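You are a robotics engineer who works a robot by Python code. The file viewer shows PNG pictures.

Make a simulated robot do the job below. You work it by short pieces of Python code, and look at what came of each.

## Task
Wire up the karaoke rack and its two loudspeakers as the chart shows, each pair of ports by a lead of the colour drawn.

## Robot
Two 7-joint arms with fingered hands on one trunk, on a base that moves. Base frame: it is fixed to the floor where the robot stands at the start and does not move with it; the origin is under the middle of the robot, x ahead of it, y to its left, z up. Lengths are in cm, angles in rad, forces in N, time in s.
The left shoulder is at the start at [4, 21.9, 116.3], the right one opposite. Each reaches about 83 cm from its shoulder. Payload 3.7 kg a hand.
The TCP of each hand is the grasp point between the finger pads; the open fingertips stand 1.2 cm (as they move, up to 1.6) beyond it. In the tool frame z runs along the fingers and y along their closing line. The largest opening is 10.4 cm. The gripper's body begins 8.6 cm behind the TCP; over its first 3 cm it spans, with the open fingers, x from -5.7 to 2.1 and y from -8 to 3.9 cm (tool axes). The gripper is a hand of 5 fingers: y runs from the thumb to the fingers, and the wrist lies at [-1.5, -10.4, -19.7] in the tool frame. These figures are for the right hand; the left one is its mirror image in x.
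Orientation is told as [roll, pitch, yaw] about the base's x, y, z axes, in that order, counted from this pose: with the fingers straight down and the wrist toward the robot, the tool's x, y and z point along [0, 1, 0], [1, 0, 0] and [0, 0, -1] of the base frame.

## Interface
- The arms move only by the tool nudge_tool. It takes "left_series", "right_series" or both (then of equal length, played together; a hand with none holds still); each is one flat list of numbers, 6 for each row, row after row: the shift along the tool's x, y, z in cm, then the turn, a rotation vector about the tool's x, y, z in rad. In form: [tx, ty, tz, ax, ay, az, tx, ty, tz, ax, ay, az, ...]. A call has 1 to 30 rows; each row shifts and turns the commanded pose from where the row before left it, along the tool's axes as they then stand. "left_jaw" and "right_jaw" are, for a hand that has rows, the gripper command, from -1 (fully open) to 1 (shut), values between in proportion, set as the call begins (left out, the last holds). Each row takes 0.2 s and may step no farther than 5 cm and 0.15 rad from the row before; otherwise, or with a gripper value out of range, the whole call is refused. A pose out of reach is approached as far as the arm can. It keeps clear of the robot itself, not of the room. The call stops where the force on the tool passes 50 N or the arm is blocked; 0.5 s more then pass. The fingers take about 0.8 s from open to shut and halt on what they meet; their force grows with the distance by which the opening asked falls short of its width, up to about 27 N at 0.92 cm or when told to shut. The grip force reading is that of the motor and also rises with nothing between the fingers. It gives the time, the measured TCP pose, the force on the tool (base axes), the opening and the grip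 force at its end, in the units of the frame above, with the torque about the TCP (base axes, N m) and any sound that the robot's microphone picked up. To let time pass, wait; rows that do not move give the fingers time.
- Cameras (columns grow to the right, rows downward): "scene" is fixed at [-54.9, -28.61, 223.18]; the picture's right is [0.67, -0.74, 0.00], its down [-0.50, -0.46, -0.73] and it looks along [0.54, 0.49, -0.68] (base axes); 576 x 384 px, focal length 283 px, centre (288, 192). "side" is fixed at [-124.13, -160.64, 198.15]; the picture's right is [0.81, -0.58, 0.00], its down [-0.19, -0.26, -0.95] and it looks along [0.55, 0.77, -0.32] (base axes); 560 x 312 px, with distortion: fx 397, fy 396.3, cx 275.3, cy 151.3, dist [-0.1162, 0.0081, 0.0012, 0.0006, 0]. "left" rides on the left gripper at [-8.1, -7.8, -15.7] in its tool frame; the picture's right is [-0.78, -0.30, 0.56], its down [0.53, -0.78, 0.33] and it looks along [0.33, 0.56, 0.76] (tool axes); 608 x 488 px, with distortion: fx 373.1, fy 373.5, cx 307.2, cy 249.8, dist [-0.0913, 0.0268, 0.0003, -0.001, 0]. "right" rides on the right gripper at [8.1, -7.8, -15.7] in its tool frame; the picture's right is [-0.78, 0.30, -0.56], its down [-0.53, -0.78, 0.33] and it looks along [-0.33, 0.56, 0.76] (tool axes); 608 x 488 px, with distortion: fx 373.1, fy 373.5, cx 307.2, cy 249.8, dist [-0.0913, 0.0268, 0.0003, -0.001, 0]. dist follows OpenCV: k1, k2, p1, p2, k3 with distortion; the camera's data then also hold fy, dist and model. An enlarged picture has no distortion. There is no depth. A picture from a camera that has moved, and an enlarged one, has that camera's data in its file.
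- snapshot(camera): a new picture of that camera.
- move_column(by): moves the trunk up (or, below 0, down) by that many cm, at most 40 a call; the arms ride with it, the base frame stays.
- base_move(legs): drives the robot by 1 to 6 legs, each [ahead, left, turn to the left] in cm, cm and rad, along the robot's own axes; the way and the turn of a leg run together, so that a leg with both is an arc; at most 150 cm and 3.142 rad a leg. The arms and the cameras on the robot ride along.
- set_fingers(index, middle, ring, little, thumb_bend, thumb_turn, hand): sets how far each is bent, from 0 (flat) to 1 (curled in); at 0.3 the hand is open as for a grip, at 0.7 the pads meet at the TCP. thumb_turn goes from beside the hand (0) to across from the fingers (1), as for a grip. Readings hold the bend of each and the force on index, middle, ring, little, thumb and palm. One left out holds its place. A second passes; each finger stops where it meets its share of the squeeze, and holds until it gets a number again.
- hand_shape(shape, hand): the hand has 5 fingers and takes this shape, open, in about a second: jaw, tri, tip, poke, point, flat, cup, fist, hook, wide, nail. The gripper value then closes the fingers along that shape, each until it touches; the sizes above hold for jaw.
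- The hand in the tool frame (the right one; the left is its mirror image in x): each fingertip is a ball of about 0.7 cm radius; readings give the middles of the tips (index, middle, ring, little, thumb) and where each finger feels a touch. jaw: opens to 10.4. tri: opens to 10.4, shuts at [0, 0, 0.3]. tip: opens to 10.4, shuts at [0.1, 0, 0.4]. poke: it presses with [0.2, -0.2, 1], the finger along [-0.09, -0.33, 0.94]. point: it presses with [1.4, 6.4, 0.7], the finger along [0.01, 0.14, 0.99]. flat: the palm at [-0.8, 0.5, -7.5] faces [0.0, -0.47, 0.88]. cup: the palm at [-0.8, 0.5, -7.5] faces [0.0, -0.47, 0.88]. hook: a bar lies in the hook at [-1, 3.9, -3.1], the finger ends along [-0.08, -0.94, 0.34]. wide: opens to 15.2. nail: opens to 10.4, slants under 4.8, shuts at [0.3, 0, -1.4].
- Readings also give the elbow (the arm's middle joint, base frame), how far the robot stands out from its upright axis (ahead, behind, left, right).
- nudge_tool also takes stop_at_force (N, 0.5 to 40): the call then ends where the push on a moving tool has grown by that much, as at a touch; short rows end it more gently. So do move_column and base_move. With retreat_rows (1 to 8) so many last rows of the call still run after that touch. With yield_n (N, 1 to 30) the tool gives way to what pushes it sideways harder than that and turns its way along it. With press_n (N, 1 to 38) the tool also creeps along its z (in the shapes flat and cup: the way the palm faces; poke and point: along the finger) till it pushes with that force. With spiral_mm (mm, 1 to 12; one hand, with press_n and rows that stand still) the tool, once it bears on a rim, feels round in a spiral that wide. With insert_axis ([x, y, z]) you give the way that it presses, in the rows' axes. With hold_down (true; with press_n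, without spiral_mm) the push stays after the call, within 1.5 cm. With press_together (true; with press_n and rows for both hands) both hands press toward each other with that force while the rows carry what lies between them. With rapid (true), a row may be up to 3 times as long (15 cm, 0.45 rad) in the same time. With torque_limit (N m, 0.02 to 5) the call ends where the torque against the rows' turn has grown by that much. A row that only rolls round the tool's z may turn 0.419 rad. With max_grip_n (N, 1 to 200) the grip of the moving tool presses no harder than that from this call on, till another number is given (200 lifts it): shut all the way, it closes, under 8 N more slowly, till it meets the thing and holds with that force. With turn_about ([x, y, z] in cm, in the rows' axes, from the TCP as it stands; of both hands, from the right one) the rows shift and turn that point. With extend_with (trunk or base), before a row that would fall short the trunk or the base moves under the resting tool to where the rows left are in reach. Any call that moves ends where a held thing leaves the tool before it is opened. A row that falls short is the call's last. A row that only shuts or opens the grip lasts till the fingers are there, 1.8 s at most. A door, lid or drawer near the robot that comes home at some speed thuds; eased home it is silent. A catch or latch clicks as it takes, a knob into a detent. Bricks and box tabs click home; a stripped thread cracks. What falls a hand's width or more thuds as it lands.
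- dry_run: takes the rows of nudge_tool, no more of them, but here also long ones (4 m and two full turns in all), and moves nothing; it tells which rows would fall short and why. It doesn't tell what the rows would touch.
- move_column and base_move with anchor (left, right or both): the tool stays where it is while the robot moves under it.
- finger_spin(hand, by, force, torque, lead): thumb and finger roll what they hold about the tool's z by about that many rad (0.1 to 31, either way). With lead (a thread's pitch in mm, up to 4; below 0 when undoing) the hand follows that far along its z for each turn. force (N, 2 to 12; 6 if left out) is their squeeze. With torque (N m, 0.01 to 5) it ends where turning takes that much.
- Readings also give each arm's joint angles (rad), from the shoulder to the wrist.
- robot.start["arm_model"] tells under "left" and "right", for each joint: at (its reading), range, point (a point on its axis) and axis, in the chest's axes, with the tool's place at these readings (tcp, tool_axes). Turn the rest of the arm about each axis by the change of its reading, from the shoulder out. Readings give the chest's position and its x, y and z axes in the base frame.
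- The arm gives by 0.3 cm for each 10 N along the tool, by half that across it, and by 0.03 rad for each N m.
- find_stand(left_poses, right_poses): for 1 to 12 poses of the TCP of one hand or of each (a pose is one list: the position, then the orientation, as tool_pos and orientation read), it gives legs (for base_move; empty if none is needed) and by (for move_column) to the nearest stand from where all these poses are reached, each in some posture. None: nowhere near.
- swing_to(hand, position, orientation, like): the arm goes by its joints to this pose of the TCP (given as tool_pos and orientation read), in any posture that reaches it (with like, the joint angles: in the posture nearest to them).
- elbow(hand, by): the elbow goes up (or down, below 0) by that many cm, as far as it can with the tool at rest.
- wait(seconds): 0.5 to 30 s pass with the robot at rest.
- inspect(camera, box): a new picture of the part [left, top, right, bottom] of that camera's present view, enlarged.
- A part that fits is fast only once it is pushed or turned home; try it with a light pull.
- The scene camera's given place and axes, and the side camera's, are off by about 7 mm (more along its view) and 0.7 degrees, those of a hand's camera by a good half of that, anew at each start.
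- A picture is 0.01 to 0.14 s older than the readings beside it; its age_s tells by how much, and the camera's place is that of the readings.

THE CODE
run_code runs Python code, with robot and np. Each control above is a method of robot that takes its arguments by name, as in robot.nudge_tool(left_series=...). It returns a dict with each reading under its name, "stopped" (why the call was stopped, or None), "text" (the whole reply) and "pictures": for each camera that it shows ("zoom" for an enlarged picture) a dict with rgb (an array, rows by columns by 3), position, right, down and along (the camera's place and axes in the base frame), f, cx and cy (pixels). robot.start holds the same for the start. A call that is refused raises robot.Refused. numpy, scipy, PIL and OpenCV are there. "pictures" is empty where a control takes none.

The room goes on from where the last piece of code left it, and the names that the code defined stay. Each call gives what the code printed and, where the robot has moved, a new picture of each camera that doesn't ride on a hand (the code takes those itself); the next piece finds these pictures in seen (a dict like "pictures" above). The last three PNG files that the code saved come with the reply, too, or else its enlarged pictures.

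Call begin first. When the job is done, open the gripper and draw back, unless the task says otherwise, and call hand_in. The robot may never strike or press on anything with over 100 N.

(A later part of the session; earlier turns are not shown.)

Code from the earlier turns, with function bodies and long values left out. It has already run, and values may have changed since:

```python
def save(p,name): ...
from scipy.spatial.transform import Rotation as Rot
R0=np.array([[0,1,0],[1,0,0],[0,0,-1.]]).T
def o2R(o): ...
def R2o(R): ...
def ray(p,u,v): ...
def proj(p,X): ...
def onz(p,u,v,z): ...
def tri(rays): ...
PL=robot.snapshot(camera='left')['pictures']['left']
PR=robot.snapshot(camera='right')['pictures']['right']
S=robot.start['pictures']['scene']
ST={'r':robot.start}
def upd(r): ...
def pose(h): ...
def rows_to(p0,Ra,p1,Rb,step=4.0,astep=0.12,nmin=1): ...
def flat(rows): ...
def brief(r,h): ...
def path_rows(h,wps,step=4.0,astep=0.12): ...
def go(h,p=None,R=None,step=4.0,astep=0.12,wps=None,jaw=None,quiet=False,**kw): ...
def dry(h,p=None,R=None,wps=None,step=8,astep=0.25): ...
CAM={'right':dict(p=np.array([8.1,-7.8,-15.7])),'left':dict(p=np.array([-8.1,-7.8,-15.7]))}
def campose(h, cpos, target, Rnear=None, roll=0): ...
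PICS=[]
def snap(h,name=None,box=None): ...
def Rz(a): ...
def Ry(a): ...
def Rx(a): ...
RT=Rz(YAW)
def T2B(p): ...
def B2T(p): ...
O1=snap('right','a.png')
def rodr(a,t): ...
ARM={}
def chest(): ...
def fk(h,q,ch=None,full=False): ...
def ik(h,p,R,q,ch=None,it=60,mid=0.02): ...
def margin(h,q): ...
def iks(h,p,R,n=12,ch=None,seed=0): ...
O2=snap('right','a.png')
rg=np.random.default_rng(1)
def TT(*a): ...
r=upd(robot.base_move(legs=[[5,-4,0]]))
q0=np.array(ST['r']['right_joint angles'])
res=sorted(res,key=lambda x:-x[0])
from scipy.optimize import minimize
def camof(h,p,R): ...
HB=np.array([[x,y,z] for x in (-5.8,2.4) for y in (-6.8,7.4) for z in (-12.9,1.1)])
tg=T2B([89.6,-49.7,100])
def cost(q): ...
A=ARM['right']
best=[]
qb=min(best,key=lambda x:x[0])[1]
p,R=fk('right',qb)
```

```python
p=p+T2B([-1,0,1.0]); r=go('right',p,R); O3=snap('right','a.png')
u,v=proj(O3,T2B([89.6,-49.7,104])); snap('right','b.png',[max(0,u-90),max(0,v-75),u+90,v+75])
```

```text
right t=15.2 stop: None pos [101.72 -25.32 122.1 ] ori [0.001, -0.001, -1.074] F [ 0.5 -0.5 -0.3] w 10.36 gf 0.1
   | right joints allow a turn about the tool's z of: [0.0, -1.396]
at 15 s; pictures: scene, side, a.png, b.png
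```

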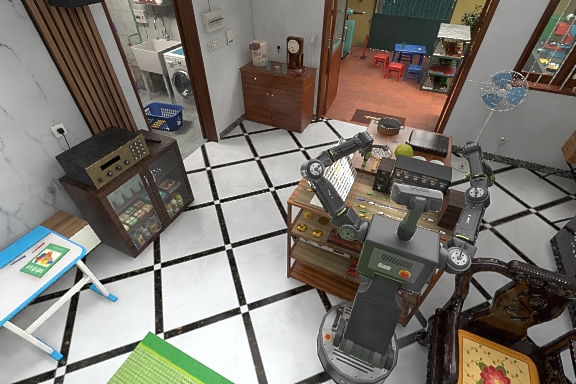

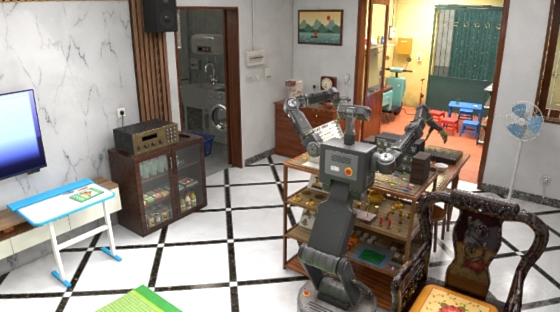

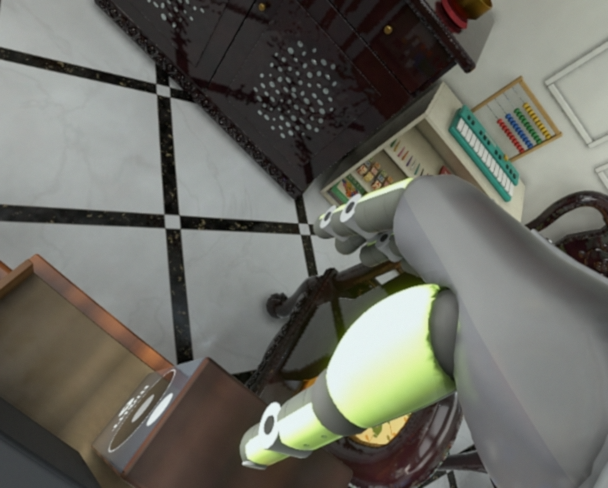

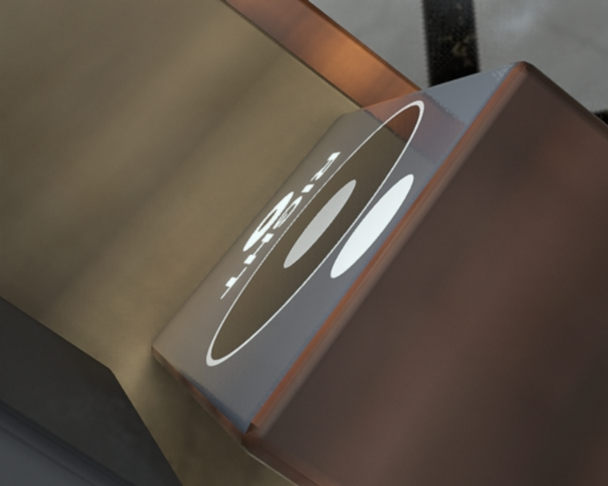

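```python
RD=RT@R0
r=go('right',wps=[(T2B([80,-54,126]),RT@Rz(-0.6)@R0),(T2B([66,-42,126]),RD)])
print(np.array(r['right_joint angles']))
p,R=campose('left',T2B([52,14,143.]),T2B([68,22,95])); print(B2T(p),R2o(R),dry('left',p,R))
print(B2T(pose('left')[0]))
A=snap('scene','a.png',[285,150,375,215])
snap('left','b.png')
```

```text
right t=18.8 stop: None pos [ 75.76 -19.4  126.09] ori [0.0, 0.004, 0.315] F [ 0.8 -0.5  0. ] w 10.36 gf 0.1
   | right joints allow a turn about the tool's z of: [2.094, -0.698]
[ 2.43  0.89 -1.75  2.01 -1.46  1.51 -2.03]
[ 54.74  18.6  124.27] [-0.21  0.29  0.27] every row is in reach
[ 67.47   2.34 130.69]
at 19 s; pictures: scene, side, a.png, b.png
```

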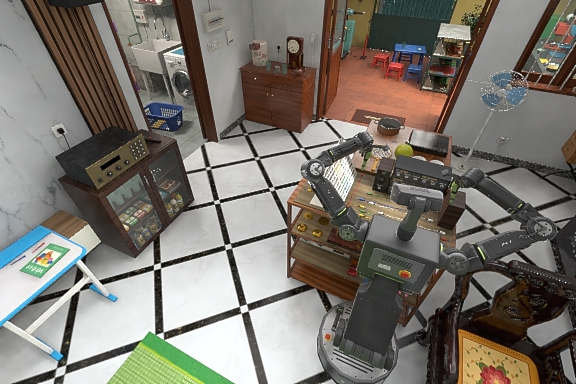

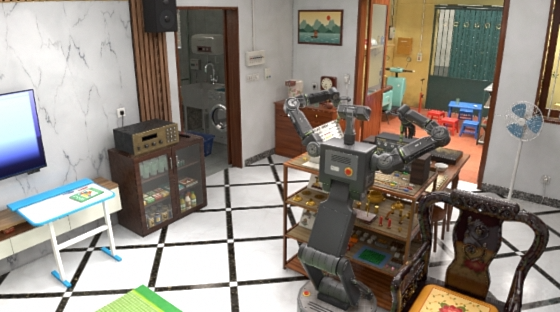

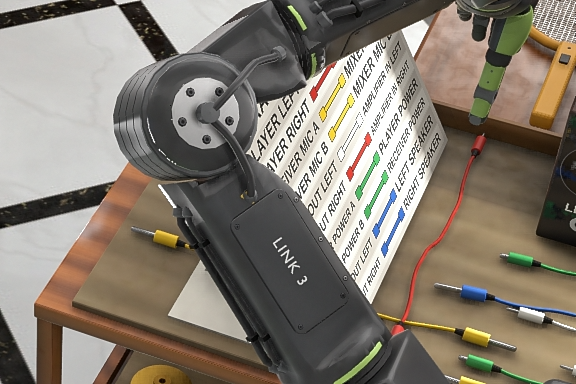

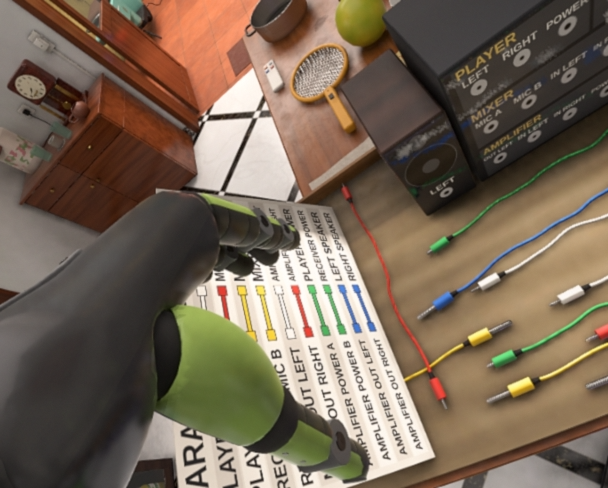

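```python
print([(i,P['h']) for i,P in enumerate(PICS)])
L2=PICS[2];L3=PICS[-1]
print('bot near',TT((PL,(394,305)),(L2,(444,405)),(L3,(435,457))))
print('bot far',TT((PL,(278,161)),(L2,(340,176)),(L3,(332,207))))
print('top far',TT((PL,(93,152)),(L2,(170,151)),(L3,(156,189))))
print('top near',TT((L2,(205,464)),(S,(318,171))))
print('spkL top front left',TT((L2,(387,113)),(L3,(380,155))))
print('spkL bot front left',TT((L2,(434,180)),(L3,(426,216)),(PL,(337,131))))
print('yellow far plug',B2T(onz(A,165,238,96)),'base back corner',B2T(onz(A,168,315,95.5)))
```

```text
[(0, 'scene'), (1, 'side'), (2, 'left'), (3, 'right'), (4, 'right'), (5, 'right'), (6, 'right'), (7, 'right'), (8, 'scene'), (9, 'left')]
bot near (array([59.88, 10.64, 95.23]), array([0.21, 0.1 , 0.21]))
bot far (array([102.89,   8.74,  92.74]), array([2.33, 1.22, 1.13]))
top far (array([103.06,  24.63, 120.85]), array([0.02, 0.13, 0.12]))
top near (array([ 60.6 ,  25.73, 121.65]), array([0.36, 0.36]))
spkL top front left (array([ 91.76,  -3.62, 110.42]), array([0.2, 0.2]))
spkL bot front left (array([89.28, -3.81, 95.56]), array([0.1 , 0.04, 0.08]))
yellow far plug [70.34 33.58 96.  ] base back corner [59.61 29.08 95.5 ]
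at 19 s; pictures: none, as the robot has not moved
```

```python
p,R=campose('left',T2B([44,28,134.]),T2B([66,16,95])); print(B2T(p),R2o(R))
wps=[(T2B([50,5,131]),None),(T2B([48,24,128]),R),(p,R)]
print(dry('left',wps=wps))
```

```text
[ 50.52  24.85 115.92] [-0.52  0.03 -0.02]
every row is in reach
at 19 s; pictures: scene, side
```

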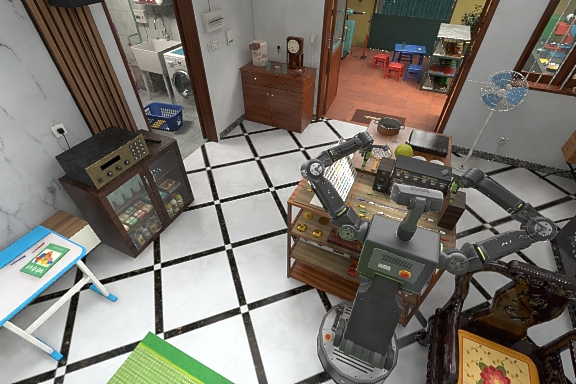

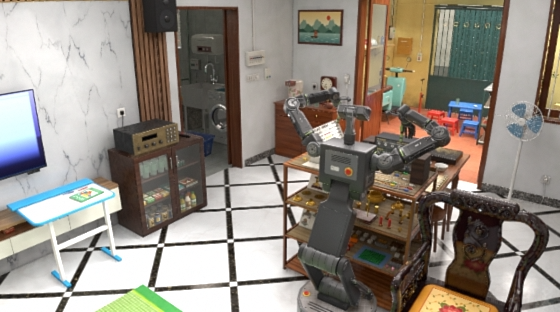

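```python
p=p+T2B([-3,0,0])
wps=[(T2B([50,5,131]),None),(T2B([47,24,128]),R),(p,R)]
r=go('left',wps=wps); L4=snap('left','a.png')
u,v=proj(L4,T2B([68,22,96])); snap('left','b.png',[max(0,u-120),max(0,v-100),u+120,v+100])
```

```text
left t=23.6 stop: None pos [ 37.41  38.37 115.99] ori [-0.52, 0.03, -0.021] F [ 0.4 -0.2 -0.5] w 10.35 gf 0.0
   | left joints allow a turn about the tool's z of: [0.873, -1.047]
at 24 s; pictures: scene, side, a.png, b.png
```

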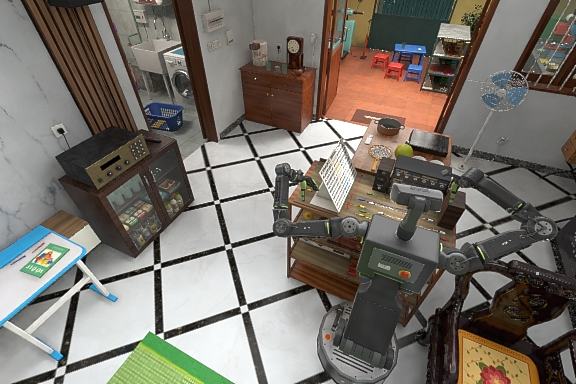

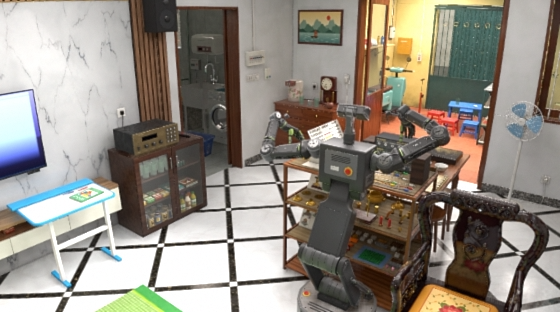

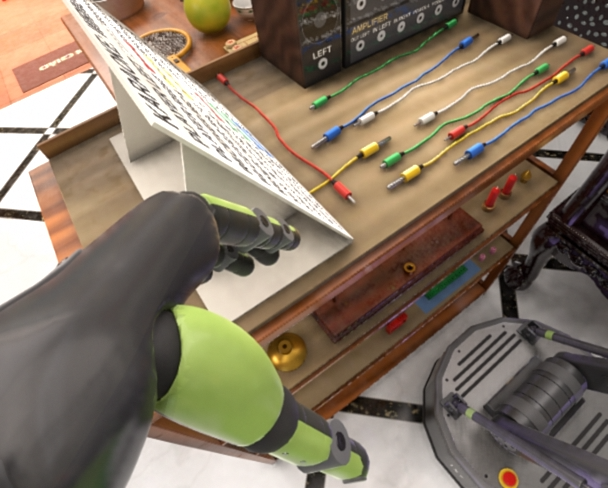

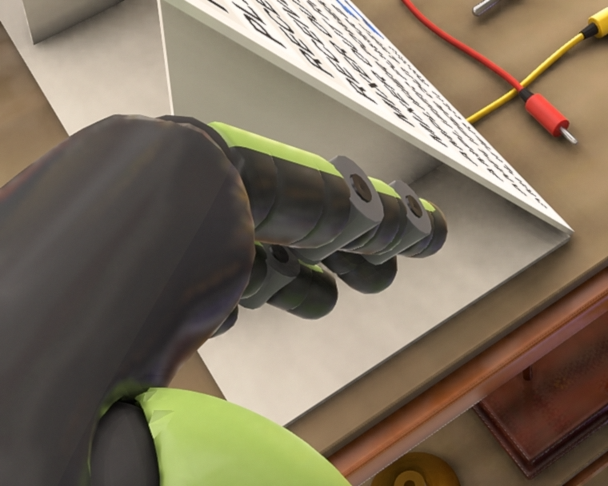

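```python
p,R=campose('left',T2B([42,36,128.]),T2B([66,42,95])); print(B2T(p),R2o(R)); print(dry('left',p,R))
r=go('left',p,R); L5=snap('left','a.png')
u,v=proj(L5,T2B([68,27,96])); snap('left','b.png',[max(0,u-90),max(0,v-70),u+90,v+70])
u,v=proj(L5,T2B([62,18,96])); snap('left','c.png',[max(0,u-90),max(0,v-70),min(608,u+90),v+70])
```

```text
[ 50.37  40.61 111.02] [-0.17 -0.01  0.21]
every row is in reach
left t=25.3 stop: None pos [ 35.08  54.32 111.01] ori [-0.166, -0.002, 0.211] F [ 0.9 -0.4 -0.5] w 10.35 gf 0.1
   | left joints allow a turn about the tool's z of: [0.698, -1.745]
at 25 s; pictures: scene, side, a.png, b.png, c.png
```

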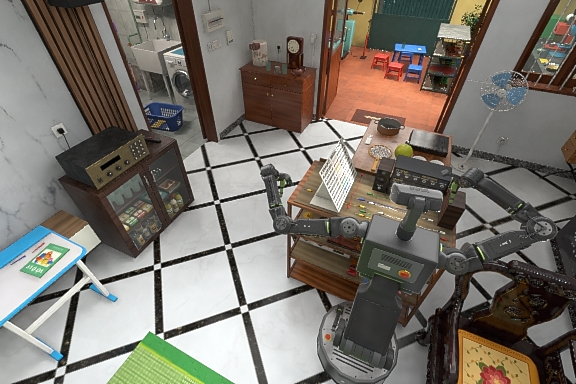

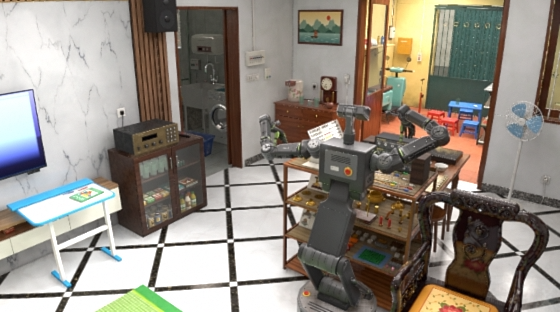

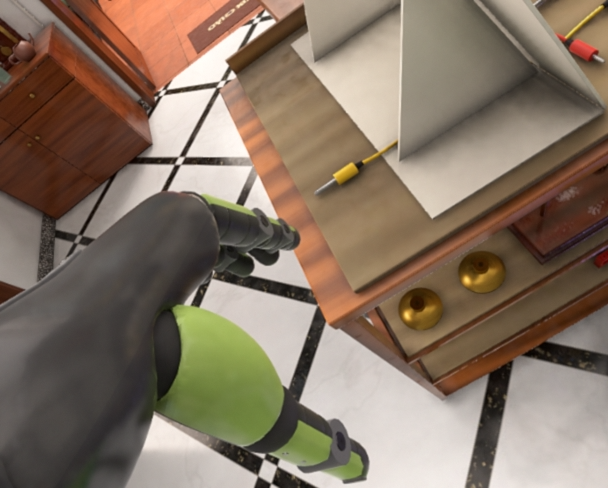

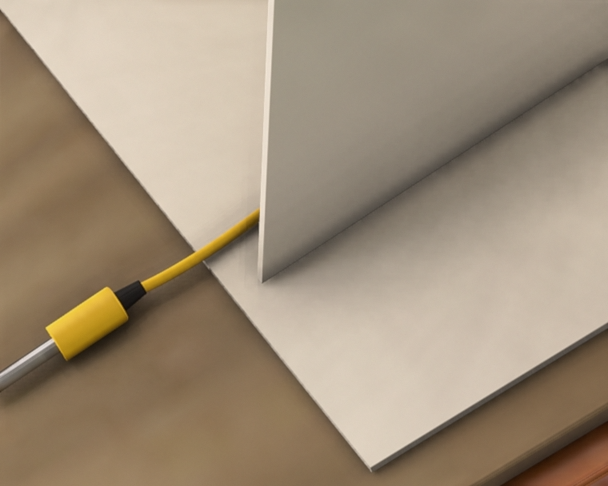

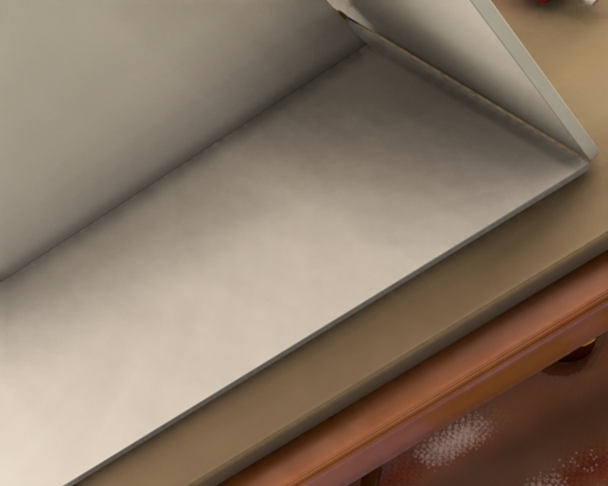

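```python
p,R=campose('left',T2B([70,52,122.]),T2B([80,22,95]),Rnear=RT@Rz(-0.9)@R0); print(B2T(p),R2o(R)); 
wps=[(T2B([55,48,118]),None),(p,R)]
print(dry('left',wps=wps))
p2,R2=campose('right',T2B([62,-18,122.]),T2B([78,6,95]),Rnear=RT@Rz(0.6)@R0); print(B2T(p2),R2o(R2)); print(dry('right',p2,R2))
```

```text
[ 74.95  40.73 106.9 ] [-0.4  -0.27 -0.95]
left hand would fall short: row 3, 4, 5, 6, 7 (row 3: the arm is stretched; short by 2.4 cm and 0.122 rad; no clear posture reaches the last pose from here; it does with the base 21.2 cm ahead and 21.2 to the left; with extend_with the robot looks for a place from which the rows are in reach)
[ 69.32  -9.03 106.49] [ 0.43 -0.23  1.28]
every row is in reach
at 25 s; pictures: scene, side
```

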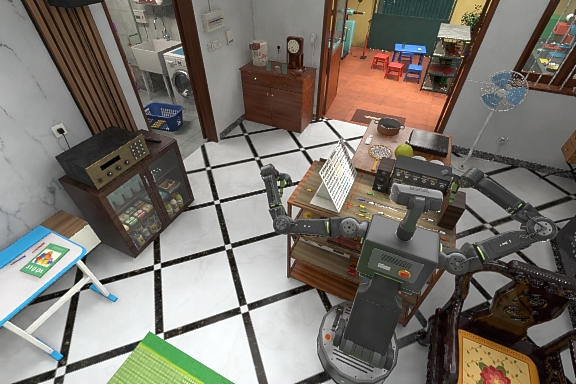

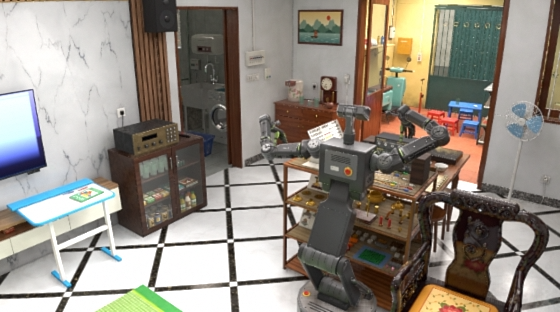

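```python
r=go('right',p2,R2); O4=snap('right','a.png')
u,v=proj(O4,T2B([69,10,96])); snap('right','b.png',[max(0,u-50),max(0,v-40),u+50,v+40])
```

```text
right t=28.4 stop: None pos [ 68.9   12.92 106.56] ori [0.431, -0.229, 1.28] F [-0.1  0.4 -0.9] w 10.36 gf 0.1
   | right joints allow a turn about the tool's z of: [2.618, 0.0]
at 28 s; pictures: scene, side, a.png, b.png
```

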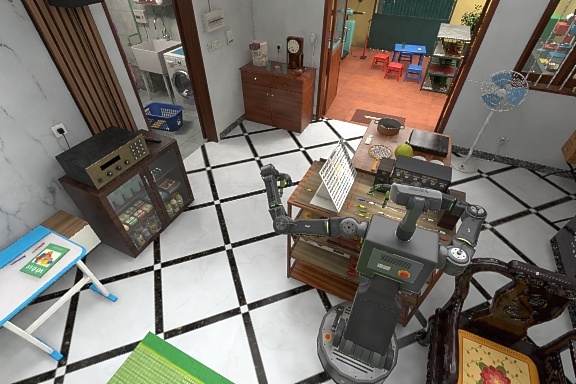

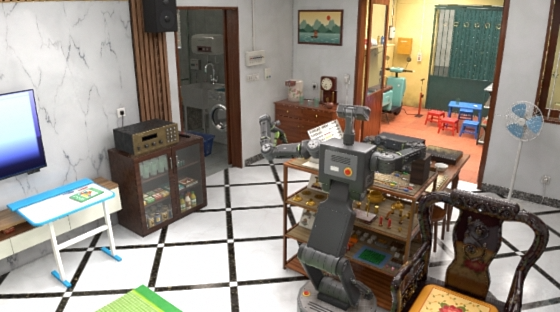

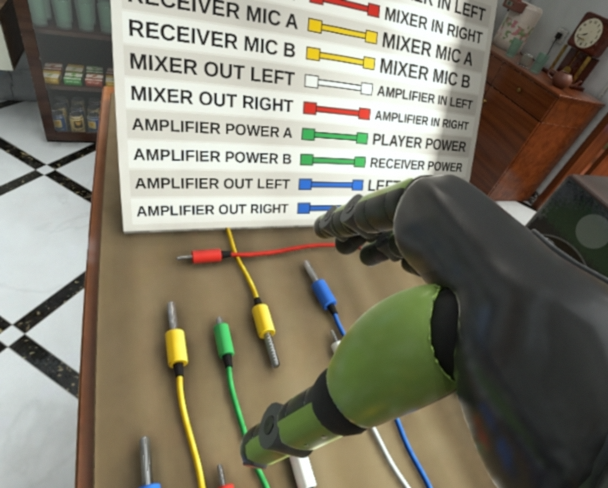

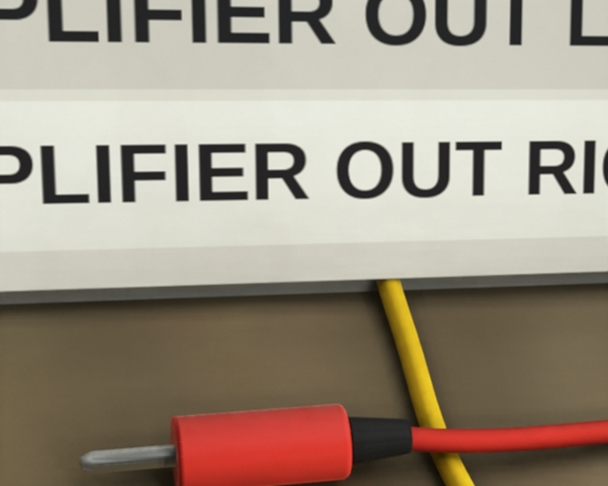

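```python
r=go('right',T2B([66,-25,118]),RT@Rz(0.6)@R0)
r=go('left',wps=[(T2B([47,30,128]),None),(T2B([50,5,128]),RT@Rz(-0.6)@R0)])
def hold(h,jaw,n=5,**kw):
    return upd(robot.nudge_tool(**{h+'_series':[0.0]*6*n,h+'_jaw':jaw},**kw))
for sh in ('tri','nail','tip'):
    r=upd(robot.hand_shape(shape=sh,hand='right')); print(sh,r['right_bend'],r['right_fingertips'],r['right_gripper_width'])
    for j in (0,0.45,0.7,1):
        r=hold('right',j); print('  ',j,r['right_bend'],r['right_fingertips'],r['right_gripper_width'])
r=hold('right',0.7)
snap('right','a.png'); snap('left','b.png')
```

```text
right t=30.1 stop: None pos [ 70.48  -2.94 117.98] ori [0.001, 0.0, 0.914] F [-1.1  0.  -0.3] w 10.36 gf 0.1
   | right joints allow a turn about the tool's z of: [6.109, -0.524]
left t=31.8 stop: None pos [ 35.53  43.4  127.82] ori [-0.165, -0.01, 0.213] F [-0.6  0.4  0.3] w 10.35 gf 0.0
   | left hand out of reach, approached as far as the arm can: row 6 (row 6: joint 1, 6 at its end (1 is at the shoulder); short by 0.5 cm and 0.0 rad)
   | left joints allow a turn about the tool's z of: [0.0, -0.175]
tri [0.31, 0.3, 0.93, 0.93, 0.3, 0.97] [[0.84, 5.89, 0.34], [-0.91, 5.85, 0.42], [-2.51, -0.68, -5.19], [-3.65, -0.87, -5.69], [0.01, -5.89, 0.27]] 10.2
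   0 [0.5, 0.5, 0.95, 0.96, 0.5, 1.0] [[0.9, 3.25, 0.4], [-0.8, 3.29, 0.39], [-2.53, -0.69, -5.53], [-3.7, -0.78, -6.2], [0.0, -3.41, 0.38]] 5.19
   0.45 [0.59, 0.6, 0.95, 0.96, 0.58, 1.0] [[0.77, 2.1, 0.42], [-0.91, 2.02, 0.44], [-2.53, -0.69, -5.53], [-3.62, -0.81, -6.26], [-0.02, -2.18, 0.37]] 2.92
   0.7 [0.64, 0.65, 0.95, 0.96, 0.64, 1.0] [[0.93, 1.51, 0.39], [-0.96, 1.35, 0.32], [-2.48, -0.75, -5.62], [-3.62, -0.81, -6.26], [-0.05, -1.46, 0.3]] 1.45
   1 [0.71, 0.72, 1.0, 1.0, 0.73, 1.0] [[0.95, 0.19, 0.32], [-0.88, 0.22, 0.21], [-2.49, -0.59, -6.5], [-3.56, -0.74, -7.0], [-0.01, 0.27, 0.06]] 0.05
nail [0.32, 0.92, 0.96, 0.99, 0.33, 0.98] [[0.22, 5.58, 0.29], [-0.87, -0.47, -4.52], [-2.47, -0.63, -5.74], [-3.6, -0.85, -6.62], [-0.09, -5.53, 0.33]] 9.63
   0 [0.56, 0.93, 0.95, 0.96, 0.38, 1.0] [[0.02, 3.37, -1.09], [-0.95, -0.39, -4.66], [-2.48, -0.62, -5.5], [-3.66, -0.83, -6.18], [0.03, -3.42, -1.14]] 5.26
   0.45 [0.71, 0.93, 0.95, 0.96, 0.5, 1.0] [[0.15, 2.24, -1.46], [-0.95, -0.39, -4.66], [-2.48, -0.62, -5.5], [-3.69, -0.9, -6.25], [0.22, -2.19, -1.45]] 2.89
   0.7 [0.73, 0.93, 0.95, 0.96, 0.5, 1.0] [[0.27, 1.49, -1.35], [-0.95, -0.39, -4.66], [-2.48, -0.62, -5.5], [-3.69, -0.9, -6.25], [0.21, -1.52, -1.46]] 1.46
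   1 [0.77, 1.0, 1.0, 1.0, 0.5, 1.0] [[0.43, 0.25, -1.41], [-0.77, -0.29, -5.8], [-2.45, -0.62, -6.28], [-3.68, -0.61, -6.96], [0.23, -0.72, -1.68]] 0.02
tip [0.32, 0.94, 0.97, 0.99, 0.34, 0.98] [[0.0, 5.65, 0.32], [-0.8, -0.44, -4.88], [-2.51, -0.7, -5.85], [-3.73, -0.73, -6.52], [-0.04, -5.66, 0.28]] 9.22
   0 [0.5, 0.93, 0.95, 0.96, 0.51, 1.0] [[0.0, 3.3, 0.38], [-0.71, -0.34, -4.75], [-2.51, -0.7, -5.5], [-3.61, -0.81, -6.23], [0.01, -3.4, 0.29]] 5.12
   0.45 [0.59, 0.93, 0.95, 0.96, 0.59, 1.0] [[0.01, 2.15, 0.41], [-0.84, -0.34, -4.67], [-2.51, -0.7, -5.5], [-3.61, -0.81, -6.23], [0.01, -2.22, 0.28]] 2.84
   0.7 [0.64, 0.93, 0.95, 0.96, 0.64, 1.0] [[0.02, 1.45, 0.45], [-0.87, -0.41, -4.79], [-2.49, -0.75, -5.57], [-3.61, -0.81, -6.23], [0.02, -1.58, 0.29]] 1.58
   1 [0.7, 0.98, 1.0, 1.0, 0.7, 1.0] [[0.2, 0.2, 0.44], [-0.85, -0.32, -5.46], [-2.52, -0.47, -6.22], [-3.73, -0.64, -6.86], [-0.44, -0.33, 0.23]] 0.0
at 60 s; pictures: scene, side, a.png, b.png
```

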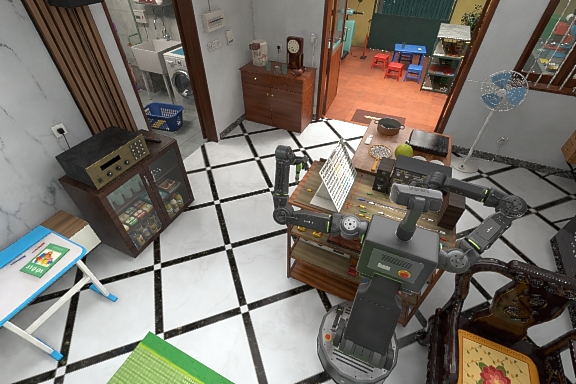

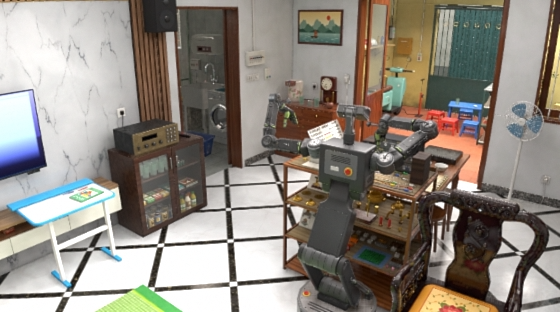

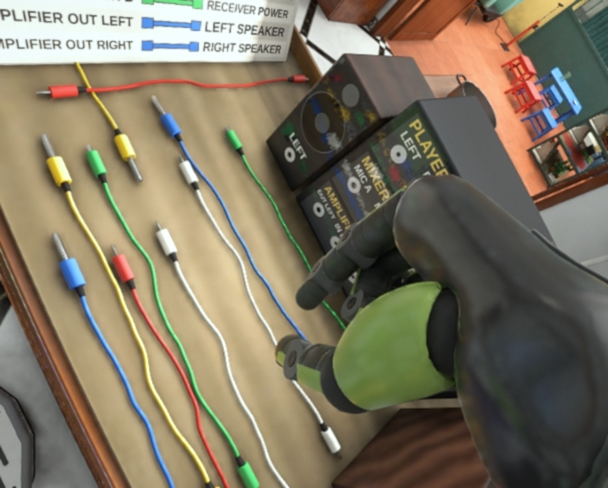

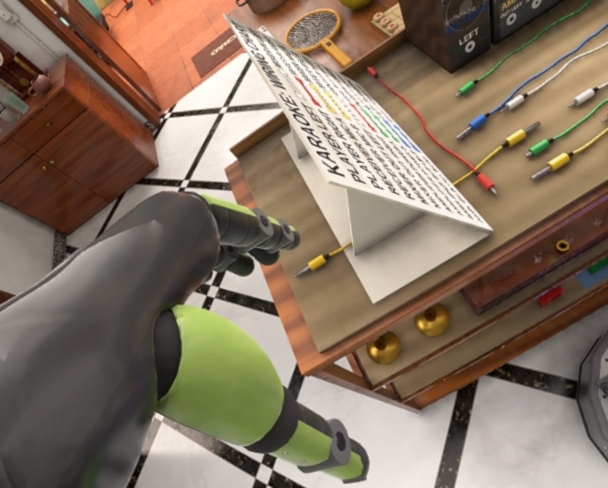

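```python
def Rplug(h,a,phi,rho=0.0):
    # a: plug axis (base). phi>0: pin toward index side, phi<0: toward little-finger side. rho: roll about a from 'hand above'
    a=np.asarray(a,float); a=a/np.linalg.norm(a); w=np.array([0,0,1.])-a[2]*a; w/=np.linalg.norm(w)
    s=(1 if h=='right' else -1); sg=np.sign(phi)*s; f=abs(phi)
    z=np.cos(f)*a-np.sin(f)*w; x=sg*(np.sin(f)*a+np.cos(f)*w); y=np.cross(z,x)
    return Rot.from_rotvec(a*rho).as_matrix()@np.stack([x,y,z],1)
U=T2B([1,0,0]);V=T2B([0,1,0]);W=np.array([0,0,1.])
print(np.array(ST['r']['left_joint angles']))
for q in iks('left',T2B([60,0,126]),RD,12): print('L',q,round(margin('left',q),2),B2T(fk('left',q,full=True)[2][3]))
d=np.radians
for phi in (50,-45):
  for rho in (-40,0,40):
    for v in (-8,-25,-42):
        s=iks('right',T2B([87,v,99]),Rplug('right',U,d(phi),d(rho)),5)
        print(phi,rho,v,[(q,round(margin('right',q),2),B2T(fk('right',q,full=True)[2][3]).round(0)) for q in s[:1]])
```

```text
[-1.11  1.39  2.19  1.58  1.83 -2.02 -0.04]
L [-0.21  2.12  0.93  2.17  1.86 -1.37  1.  ] 0.34 [ 32.79  24.79 139.59]
L [ 2.27  1.1  -1.43  2.17 -1.44  1.72 -2.06] 0.29 [ 39.95  26.05 132.82]
50 -40 -8 []
50 -40 -25 []
50 -40 -42 [(array([ 0.63, -0.18, -0.46,  1.16,  1.79,  1.55, -1.29]), 0.22, array([ 48., -39.,  98.]))]
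50 0 -8 []
50 0 -25 [(array([ 1.62, -0.16, -2.03,  1.  , -2.09,  1.64, -0.1 ]), 0.24, array([ 59., -38., 123.]))]
50 0 -42 [(array([ 1.7 ,  0.33, -2.08,  1.46, -2.22,  1.55, -0.06]), 0.45, array([ 58., -54., 125.]))]
50 40 -8 [(array([ 1.53, -0.32, -1.76,  0.75, -2.  ,  1.25,  0.07]), 0.09, array([ 57., -33., 121.]))]
50 40 -25 [(array([ 1.6 ,  0.25, -1.8 ,  1.39, -2.05,  1.23,  0.16]), 0.65, array([ 59., -51., 123.]))]
50 40 -42 [(array([ 1.52,  0.71, -1.69,  1.59, -2.11,  1.17, -0.1 ]), 0.75, array([ 53., -64., 121.]))]
-45 -40 -8 []
-45 -40 -25 [(array([ 1.48,  0.17, -1.6 ,  1.28,  0.97, -1.17, -0.84]), 0.57, array([ 59., -49., 119.]))]
-45 -40 -42 [(array([ 0.82,  0.25, -0.46,  1.53,  0.41, -1.57, -1.6 ]), 0.43, array([ 52., -52., 102.]))]
-45 0 -8 [(array([ 1.05, -0.1 , -0.95,  1.1 ,  0.66, -0.87, -0.89]), 0.3, array([ 56., -40., 108.]))]
-45 0 -25 [(array([ 1.33,  0.49, -1.48,  1.47,  1.13, -0.58, -0.74]), 0.89, array([ 56., -58., 116.]))]
-45 0 -42 [(array([ 0.67,  0.25, -0.06,  1.49,  0.91, -1.38, -1.66]), 0.62, array([ 49., -53., 100.]))]
-45 40 -8 [(array([ 1.13,  0.17, -1.47,  1.14,  1.3 ,  0.11, -0.7 ]), 0.57, array([ 57., -49., 109.]))]
-45 40 -25 [(array([ 1.23,  0.6 , -1.64,  1.37,  0.8 ,  0.31, -0.06]), 0.92, array([ 54., -61., 113.]))]
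-45 40 -42 [(array([ 1.19,  0.88, -1.57,  1.25,  0.29,  0.64,  0.44]), 0.99, array([ 48., -68., 114.]))]
at 60 s; pictures: none, as the robot has not moved
```

```python
def jpath(h,qs,n=4):
    for a,b in zip(qs[:-1],qs[1:]):
        for t in np.linspace(0,1,n+1)[1:]:
            q=np.array(a)*(1-t)+np.array(b)*t; p,R,pts,_=fk(h,q,full=True); print('  tcp',B2T(p).round(0),'wrist',B2T(pts[5]).round(0),'elbow',B2T(pts[3]).round(0))
        print('--')
qL=np.array(ST['r']['left_joint angles'])
qs=[qL,[-0.3,1.57,1.6,1.5,1.8,-0.9,0.0],[0.7,1.57,0.6,1.5,1.0,0.0,0.0],[1.6,1.4,-0.5,1.6,-0.8,0.2,-1.0],[2.2,1.2,-1.2,2.0,-1.4,1.2,-1.8]]
jpath('left',qs)
```

```text
tcp [ 53.  30. 133.] wrist [ 37.  36. 148.] elbow [ 25.  30. 121.]
  tcp [ 57.  29. 140.] wrist [ 37.  36. 149.] elbow [ 27.  30. 122.]
  tcp [ 59.  29. 149.] wrist [ 37.  35. 150.] elbow [ 28.  30. 123.]
  tcp [ 57.  29. 158.] wrist [ 36.  34. 152.] elbow [ 28.  30. 124.]
--
  tcp [ 56.  34. 162.] wrist [ 36.  34. 152.] elbow [ 28.  30. 124.]
  tcp [ 53.  36. 166.] wrist [ 36.  34. 152.] elbow [ 28.  30. 124.]
  tcp [ 50.  38. 170.] wrist [ 36.  34. 152.] elbow [ 28.  30. 124.]
  tcp [ 46.  37. 172.] wrist [ 36.  34. 152.] elbow [ 28.  30. 124.]
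--
  tcp [ 48.  37. 171.] wrist [ 39.  34. 151.] elbow [ 30.  30. 123.]
  tcp [ 50.  35. 171.] wrist [ 42.  33. 150.] elbow [ 31.  30. 123.]
  tcp [ 53.  30. 171.] wrist [ 45.  31. 150.] elbow [ 33.  30. 123.]
  tcp [ 56.  24. 170.] wrist [ 47.  28. 150.] elbow [ 34.  30. 124.]
--
  tcp [ 60.  11. 166.] wrist [ 49.  24. 151.] elbow [ 36.  29. 125.]
  tcp [ 62.   2. 159.] wrist [ 49.  18. 151.] elbow [ 37.  29. 127.]
  tcp [ 63.  -4. 150.] wrist [ 49.  13. 151.] elbow [ 38.  28. 129.]
  tcp [ 64.  -5. 142.] wrist [ 49.   9. 151.] elbow [ 38.  28. 131.]
--
at 60 s; pictures: none, as the robot has not moved
```

```python
def swing(h,q,quiet=False):
    p,R=fk(h,np.array(q,float))
    r=upd(robot.swing_to(hand=h,position=[float(x) for x in p],orientation=[float(x) for x in R2o(R)],like=[float(x) for x in q]))
    if not quiet or r['stopped']: brief(r,h); print('   q',np.array(r[h+'_joint angles']))
    return r
for q in qs[1:]:
    r=swing('left',q)
    if r['stopped'] or np.abs(np.array(r['left_joint angles'])-q).max()>0.8: break
```

```text
left t=62.0 stop: None pos [ 45.22  45.84 158.2 ] ori [-0.536, -1.308, 0.633] F [ 0.  -0.2  0.4] w 10.35 gf 0.0
   q [-0.77  1.59  2.09  1.48  1.79 -0.93  0.  ]
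left t=69.6 stop: None pos [ 32.09  49.   171.73] ori [2.997, -0.914, -2.142] F [-0.4  0.3  0. ] w 10.36 gf 0.1
   q [ 2.46  0.23  1.15  1.49  0.43 -1.47 -1.69]
at 70 s; pictures: scene, side
```

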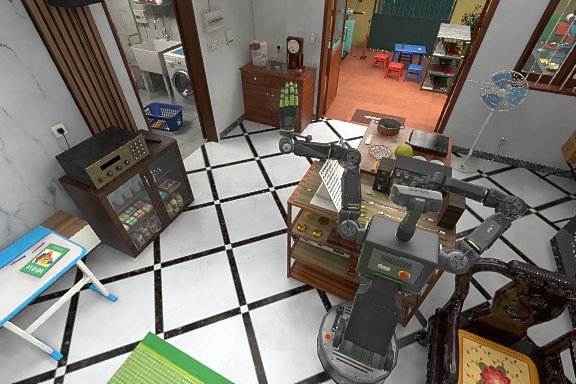

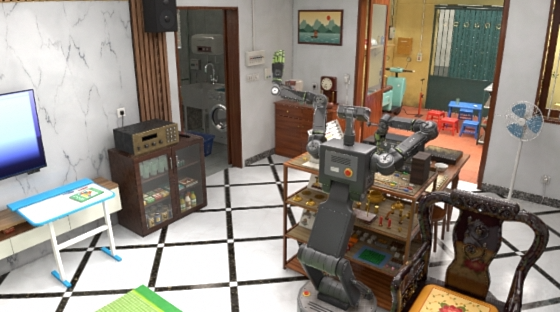

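```python
qL=np.array(ST['r']['left_joint angles'])
qs=[qL,[2.3,0.9,0.0,1.5,-0.6,-0.5,-1.7],[2.2,1.1,-1.2,1.8,-1.3,0.7,-1.8],[2.27,1.1,-1.43,2.1,-1.44,1.6,-2.06]]
jpath('left',qs)
```

```text
tcp [ 39.  46. 169.] wrist [ 29.  34. 153.] elbow [ 46.  12. 144.]
  tcp [ 27.  51. 167.] wrist [ 24.  32. 155.] elbow [ 45.  16. 142.]
  tcp [ 16.  48. 168.] wrist [ 22.  29. 158.] elbow [ 43.  20. 139.]
  tcp [ 10.  39. 172.] wrist [ 24.  26. 160.] elbow [ 41.  23. 136.]
--
  tcp [ 16.  21. 180.] wrist [ 29.  20. 162.] elbow [ 41.  24. 135.]
  tcp [ 30.   5. 180.] wrist [ 37.  15. 162.] elbow [ 41.  25. 134.]
  tcp [ 49.  -6. 172.] wrist [ 45.  12. 159.] elbow [ 41.  25. 133.]
  tcp [ 65.  -9. 155.] wrist [ 52.   9. 153.] elbow [ 41.  26. 132.]
--
  tcp [ 66. -10. 147.] wrist [ 52.   7. 152.] elbow [ 41.  26. 132.]
  tcp [ 66.  -8. 139.] wrist [ 52.   6. 150.] elbow [ 40.  26. 132.]
  tcp [ 65.  -6. 133.] wrist [ 52.   4. 148.] elbow [ 40.  26. 132.]
  tcp [ 62.  -2. 127.] wrist [ 51.   2. 146.] elbow [ 40.  26. 132.]
--
at 70 s; pictures: none, as the robot has not moved
```

```python
try:
    r=swing('left',[2.24,1.1,-1.32,1.95,-1.37,1.15,-1.93])
except robot.Refused as e: print('refused',e)
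```

```text
left t=75.3 stop: None pos [ 65.11  12.3  139.29] ori [-0.704, -0.274, 0.31] F [0.  0.5 0.5] w 10.36 gf 0.1
   q [ 2.18  1.09 -1.24  1.95 -1.39  1.19 -1.92]
at 75 s; pictures: scene, side
```

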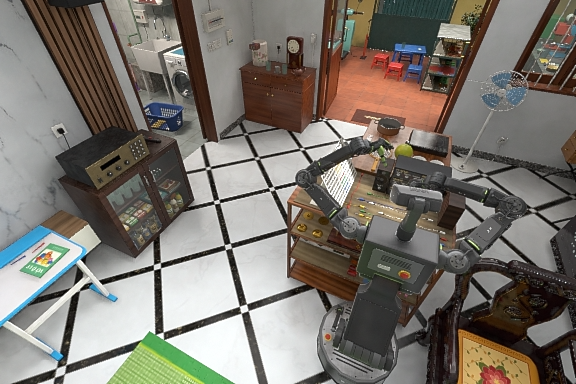

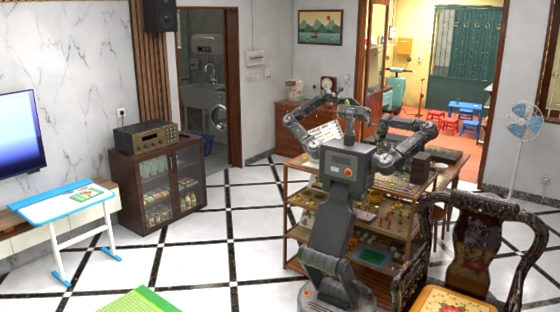

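```python
def go(h,p=None,R=None,step=4.0,astep=0.12,wps=None,jaw=None,quiet=False,**kw):
    rows=path_rows(h,wps or [(p,R)],step,astep)
    while rows:
        a={h+'_series':flat(rows[:30])}; rows=rows[30:]
        if jaw is not None: a[h+'_jaw']=jaw
        r=upd(robot.nudge_tool(**a,**kw))
        r['short']='out of reach' in r['text']
        if r['stopped'] or r['short']: break
    if not quiet or r['stopped'] or r['short']: brief(r,h)
    return r
def brief(r,h):
    print(h,'t=%.1f'%r['time_s'],'stop:',r['stopped'],'uvz',B2T(r[h+'_tool_pos']),'F(uvz)',B2T(r[h+'_wrist_force']),'w',r[h+'_gripper_width'],'gf',r[h+'_finger_force'],'q',np.array(r[h+'_joint angles']))
    for l in r['text'].split('\n'):
        k=l.split(':')[0]
        if not (k.startswith('left_') or k.startswith('right_') or 'joints allow' in k or k in ('time_s','trunk travel left (down, up)','robot x, y, heading','stands out','chest position','chest axes')): print('   |',l)
def zoom(h,X,half=60,name=None):
    if h in ('left','right'):
        p,R=pose(h); c,C=camof(h,p,R); P=dict(position=c,right=C[:,0],down=C[:,1],along=C[:,2],f=373.1,fy=373.5,cx=307.2,cy=249.8,dist=[-0.0913,0.0268,0.0003,-0.001,0]); Wd,Ht=608,488
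    else: P=robot.start['pictures'][h]; Ht,Wd=P['rgb'].shape[:2]
    u,v=proj(P,X); hh=half*Ht/Wd
    u=np.clip(u,half,Wd-half); v=np.clip(v,hh,Ht-hh)
    return snap(h,name,[u-half,v-hh,u+half,v+hh])
r=go('right',T2B([64,-30,118]),RT@Rz(0.3)@R0)
p,R=campose('left',T2B([56,4,128.]),T2B([70,-26,120]),Rnear=RT@Rz(-0.8)@R0); print(B2T(p),R2o(R),dry('left',p,R))
```

```text
right t=76.4 stop: None uvz [ 63.89 -30.01 117.96] F(uvz) [-0.95  0.94  0.2 ] w 1.36 gf 0.1 q [ 2.32  0.65 -1.79  2.15 -1.55  1.22 -1.89]
[ 65.02 -11.44 120.28] [-0.2  -0.73 -1.  ] left hand would fall short: row 4, 5 (row 4: joint 7 at its end (1 is at the shoulder); short by 1.5 cm and 0.105 rad; another posture of the arm reaches the last pose; with extend_with the robot looks for a place from which the rows are in reach)
at 76 s; pictures: scene, side
```

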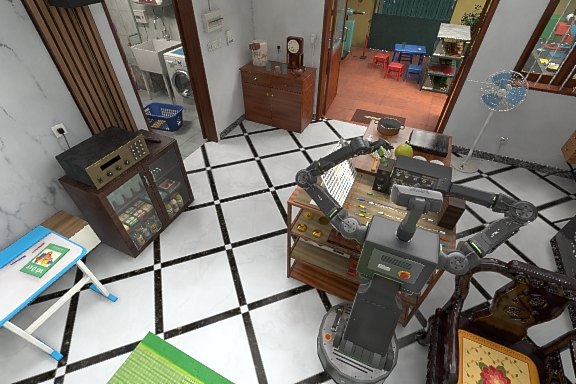

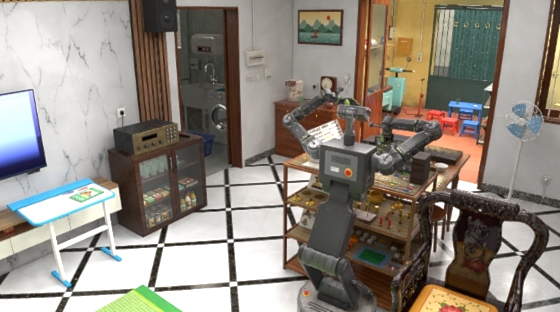

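```python
p,R=campose('left',T2B([56,4,128.]),T2B([74,-24,118]),Rnear=RT@R0); print(B2T(p),R2o(R),dry('left',p,R))
r=go('left',p,R); snap('left','a.png'); zoom('left',pose('right')[0]+[0,0,7],150,'b.png')
r=go('right',T2B([66,-30,118]),RT@Rz(1.75)@R0); zoom('left',pose('right')[0]+[0,0,9],170,'c.png')
```

```text
[ 65.19 -10.6  118.95] [-0.82 -0.63 -0.34] every row is in reach
left t=79.5 stop: None uvz [ 65.02 -10.49 119.  ] F(uvz) [-0.19  0.69 -0.2 ] w 10.36 gf 0.1 q [ 0.56  0.44  0.15  2.01 -1.4   1.44 -3.01]
right t=82.8 stop: None uvz [ 65.18 -30.05 118.21] F(uvz) [ 0.1  -0.35 -0.3 ] w 1.36 gf 0.1 q [ 1.44  0.59 -0.82  1.93 -1.53  1.6  -3.  ]
   | right hand out of reach, approached as far as the arm can: row 9 (row 9: joint 7 at its end (1 is at the shoulder); short by 0.1 cm and 0.105 rad)
at 83 s; pictures: scene, side, a.png, b.png, c.png
```

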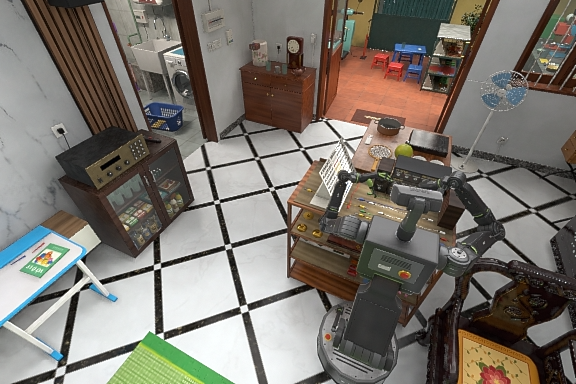

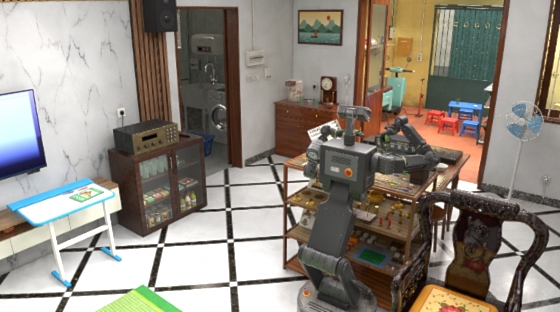

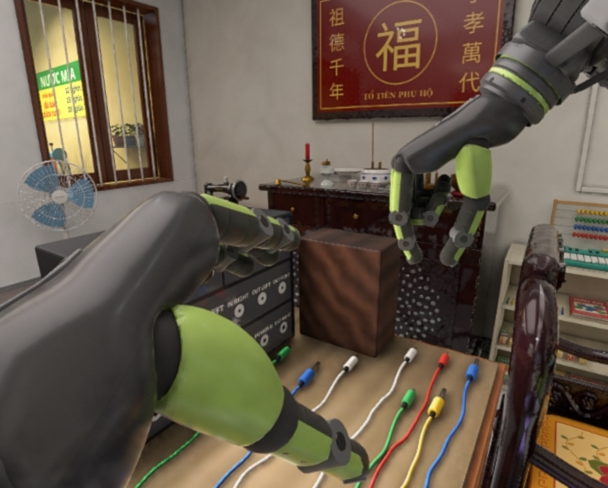

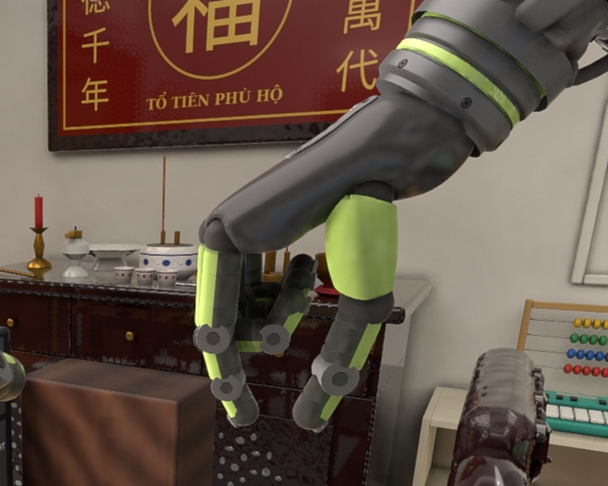

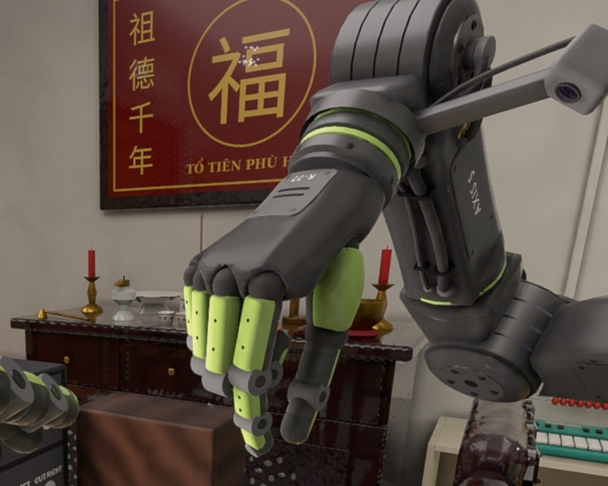

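```python
r=go('right',T2B([64,-36,120]),RT@Rz(0.2)@R0)
r=go('left',T2B([62,-4,126]),RT@Rx(-0.3)@R0); print(B2T(r['left_elbow']),B2T(r['right_elbow']))
for P in PICS:
    if P['h'] in('left','right') and P.get('dist') is not None:
        p,R=P['tool']; print(P['h'],R.T@(P['position']-p),np.degrees(Rot.from_matrix(CAM[P['h']]['R'].T@R.T@np.stack([P['right'],P['down'],P['along']],1)).as_rotvec()))
print(repr(PICS[-3]['position'].tolist()),PICS[-3]['right'].tolist(),{k:v for k,v in PICS[-1].items() if k not in('rgb','tool')})
```

```text
right t=85.1 stop: None uvz [ 63.94 -36.02 119.72] F(uvz) [-0.54 -0.03  0.2 ] w 1.36 gf 0.0 q [ 1.75  0.76 -1.08  2.18 -1.72  1.77 -1.99]
left t=88.3 stop: None uvz [ 62.26  -4.25 125.92] F(uvz) [0.32 0.   0.6 ] w 10.36 gf 0.1 q [ 1.56  0.91 -0.59  2.13 -1.59  1.91 -1.92]
[ 48.52  22.82 122.93] [ 51.58 -66.21 127.31]
left [ -8.06  -7.83 -15.78] [-0.05  0.09  0.21]
right [  8.08  -7.92 -15.67] [ 0.01  0.1  -0.1 ]
right [  8.19  -7.78 -15.67] [-0.1   0.01  0.04]
right [  8.2   -7.89 -15.73] [ 0.02 -0.06 -0.05]
right [  8.09  -7.91 -15.86] [-0.04 -0.14  0.16]
left [ -8.14  -7.79 -15.81] [-0.07  0.14  0.14]
left [ -8.16  -7.82 -15.8 ] [-0.08  0.17  0.13]
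left [ -8.22  -7.73 -15.79] [-0.13  0.1   0.31]
right [  8.23  -7.66 -15.69] [ 0.03 -0.09 -0.01]
right [  8.27  -7.66 -15.78] [-0.12 -0.05 -0.07]
left [ -8.16  -7.86 -15.82] [-0.1   0.31  0.15]
left [ -8.03  -7.85 -15.94] [-0.12  0.32 -0.02]
[51.8, 21.49, 127.9] [-0.6396, -0.7686, -0.0159] {'position': array([ 51.82,  21.26, 127.91]), 'right': array([-0.64, -0.77, -0.02]), 'down': array([-0.21,  0.2 , -0.96]), 'along': array([ 0.74, -0.6 , -0.29]), 'f': 619.2, 'cx': 89.8, 'cy': 426.8, 'age_s': 0.098, 'h': 'left'}
at 88 s; pictures: scene, side
```

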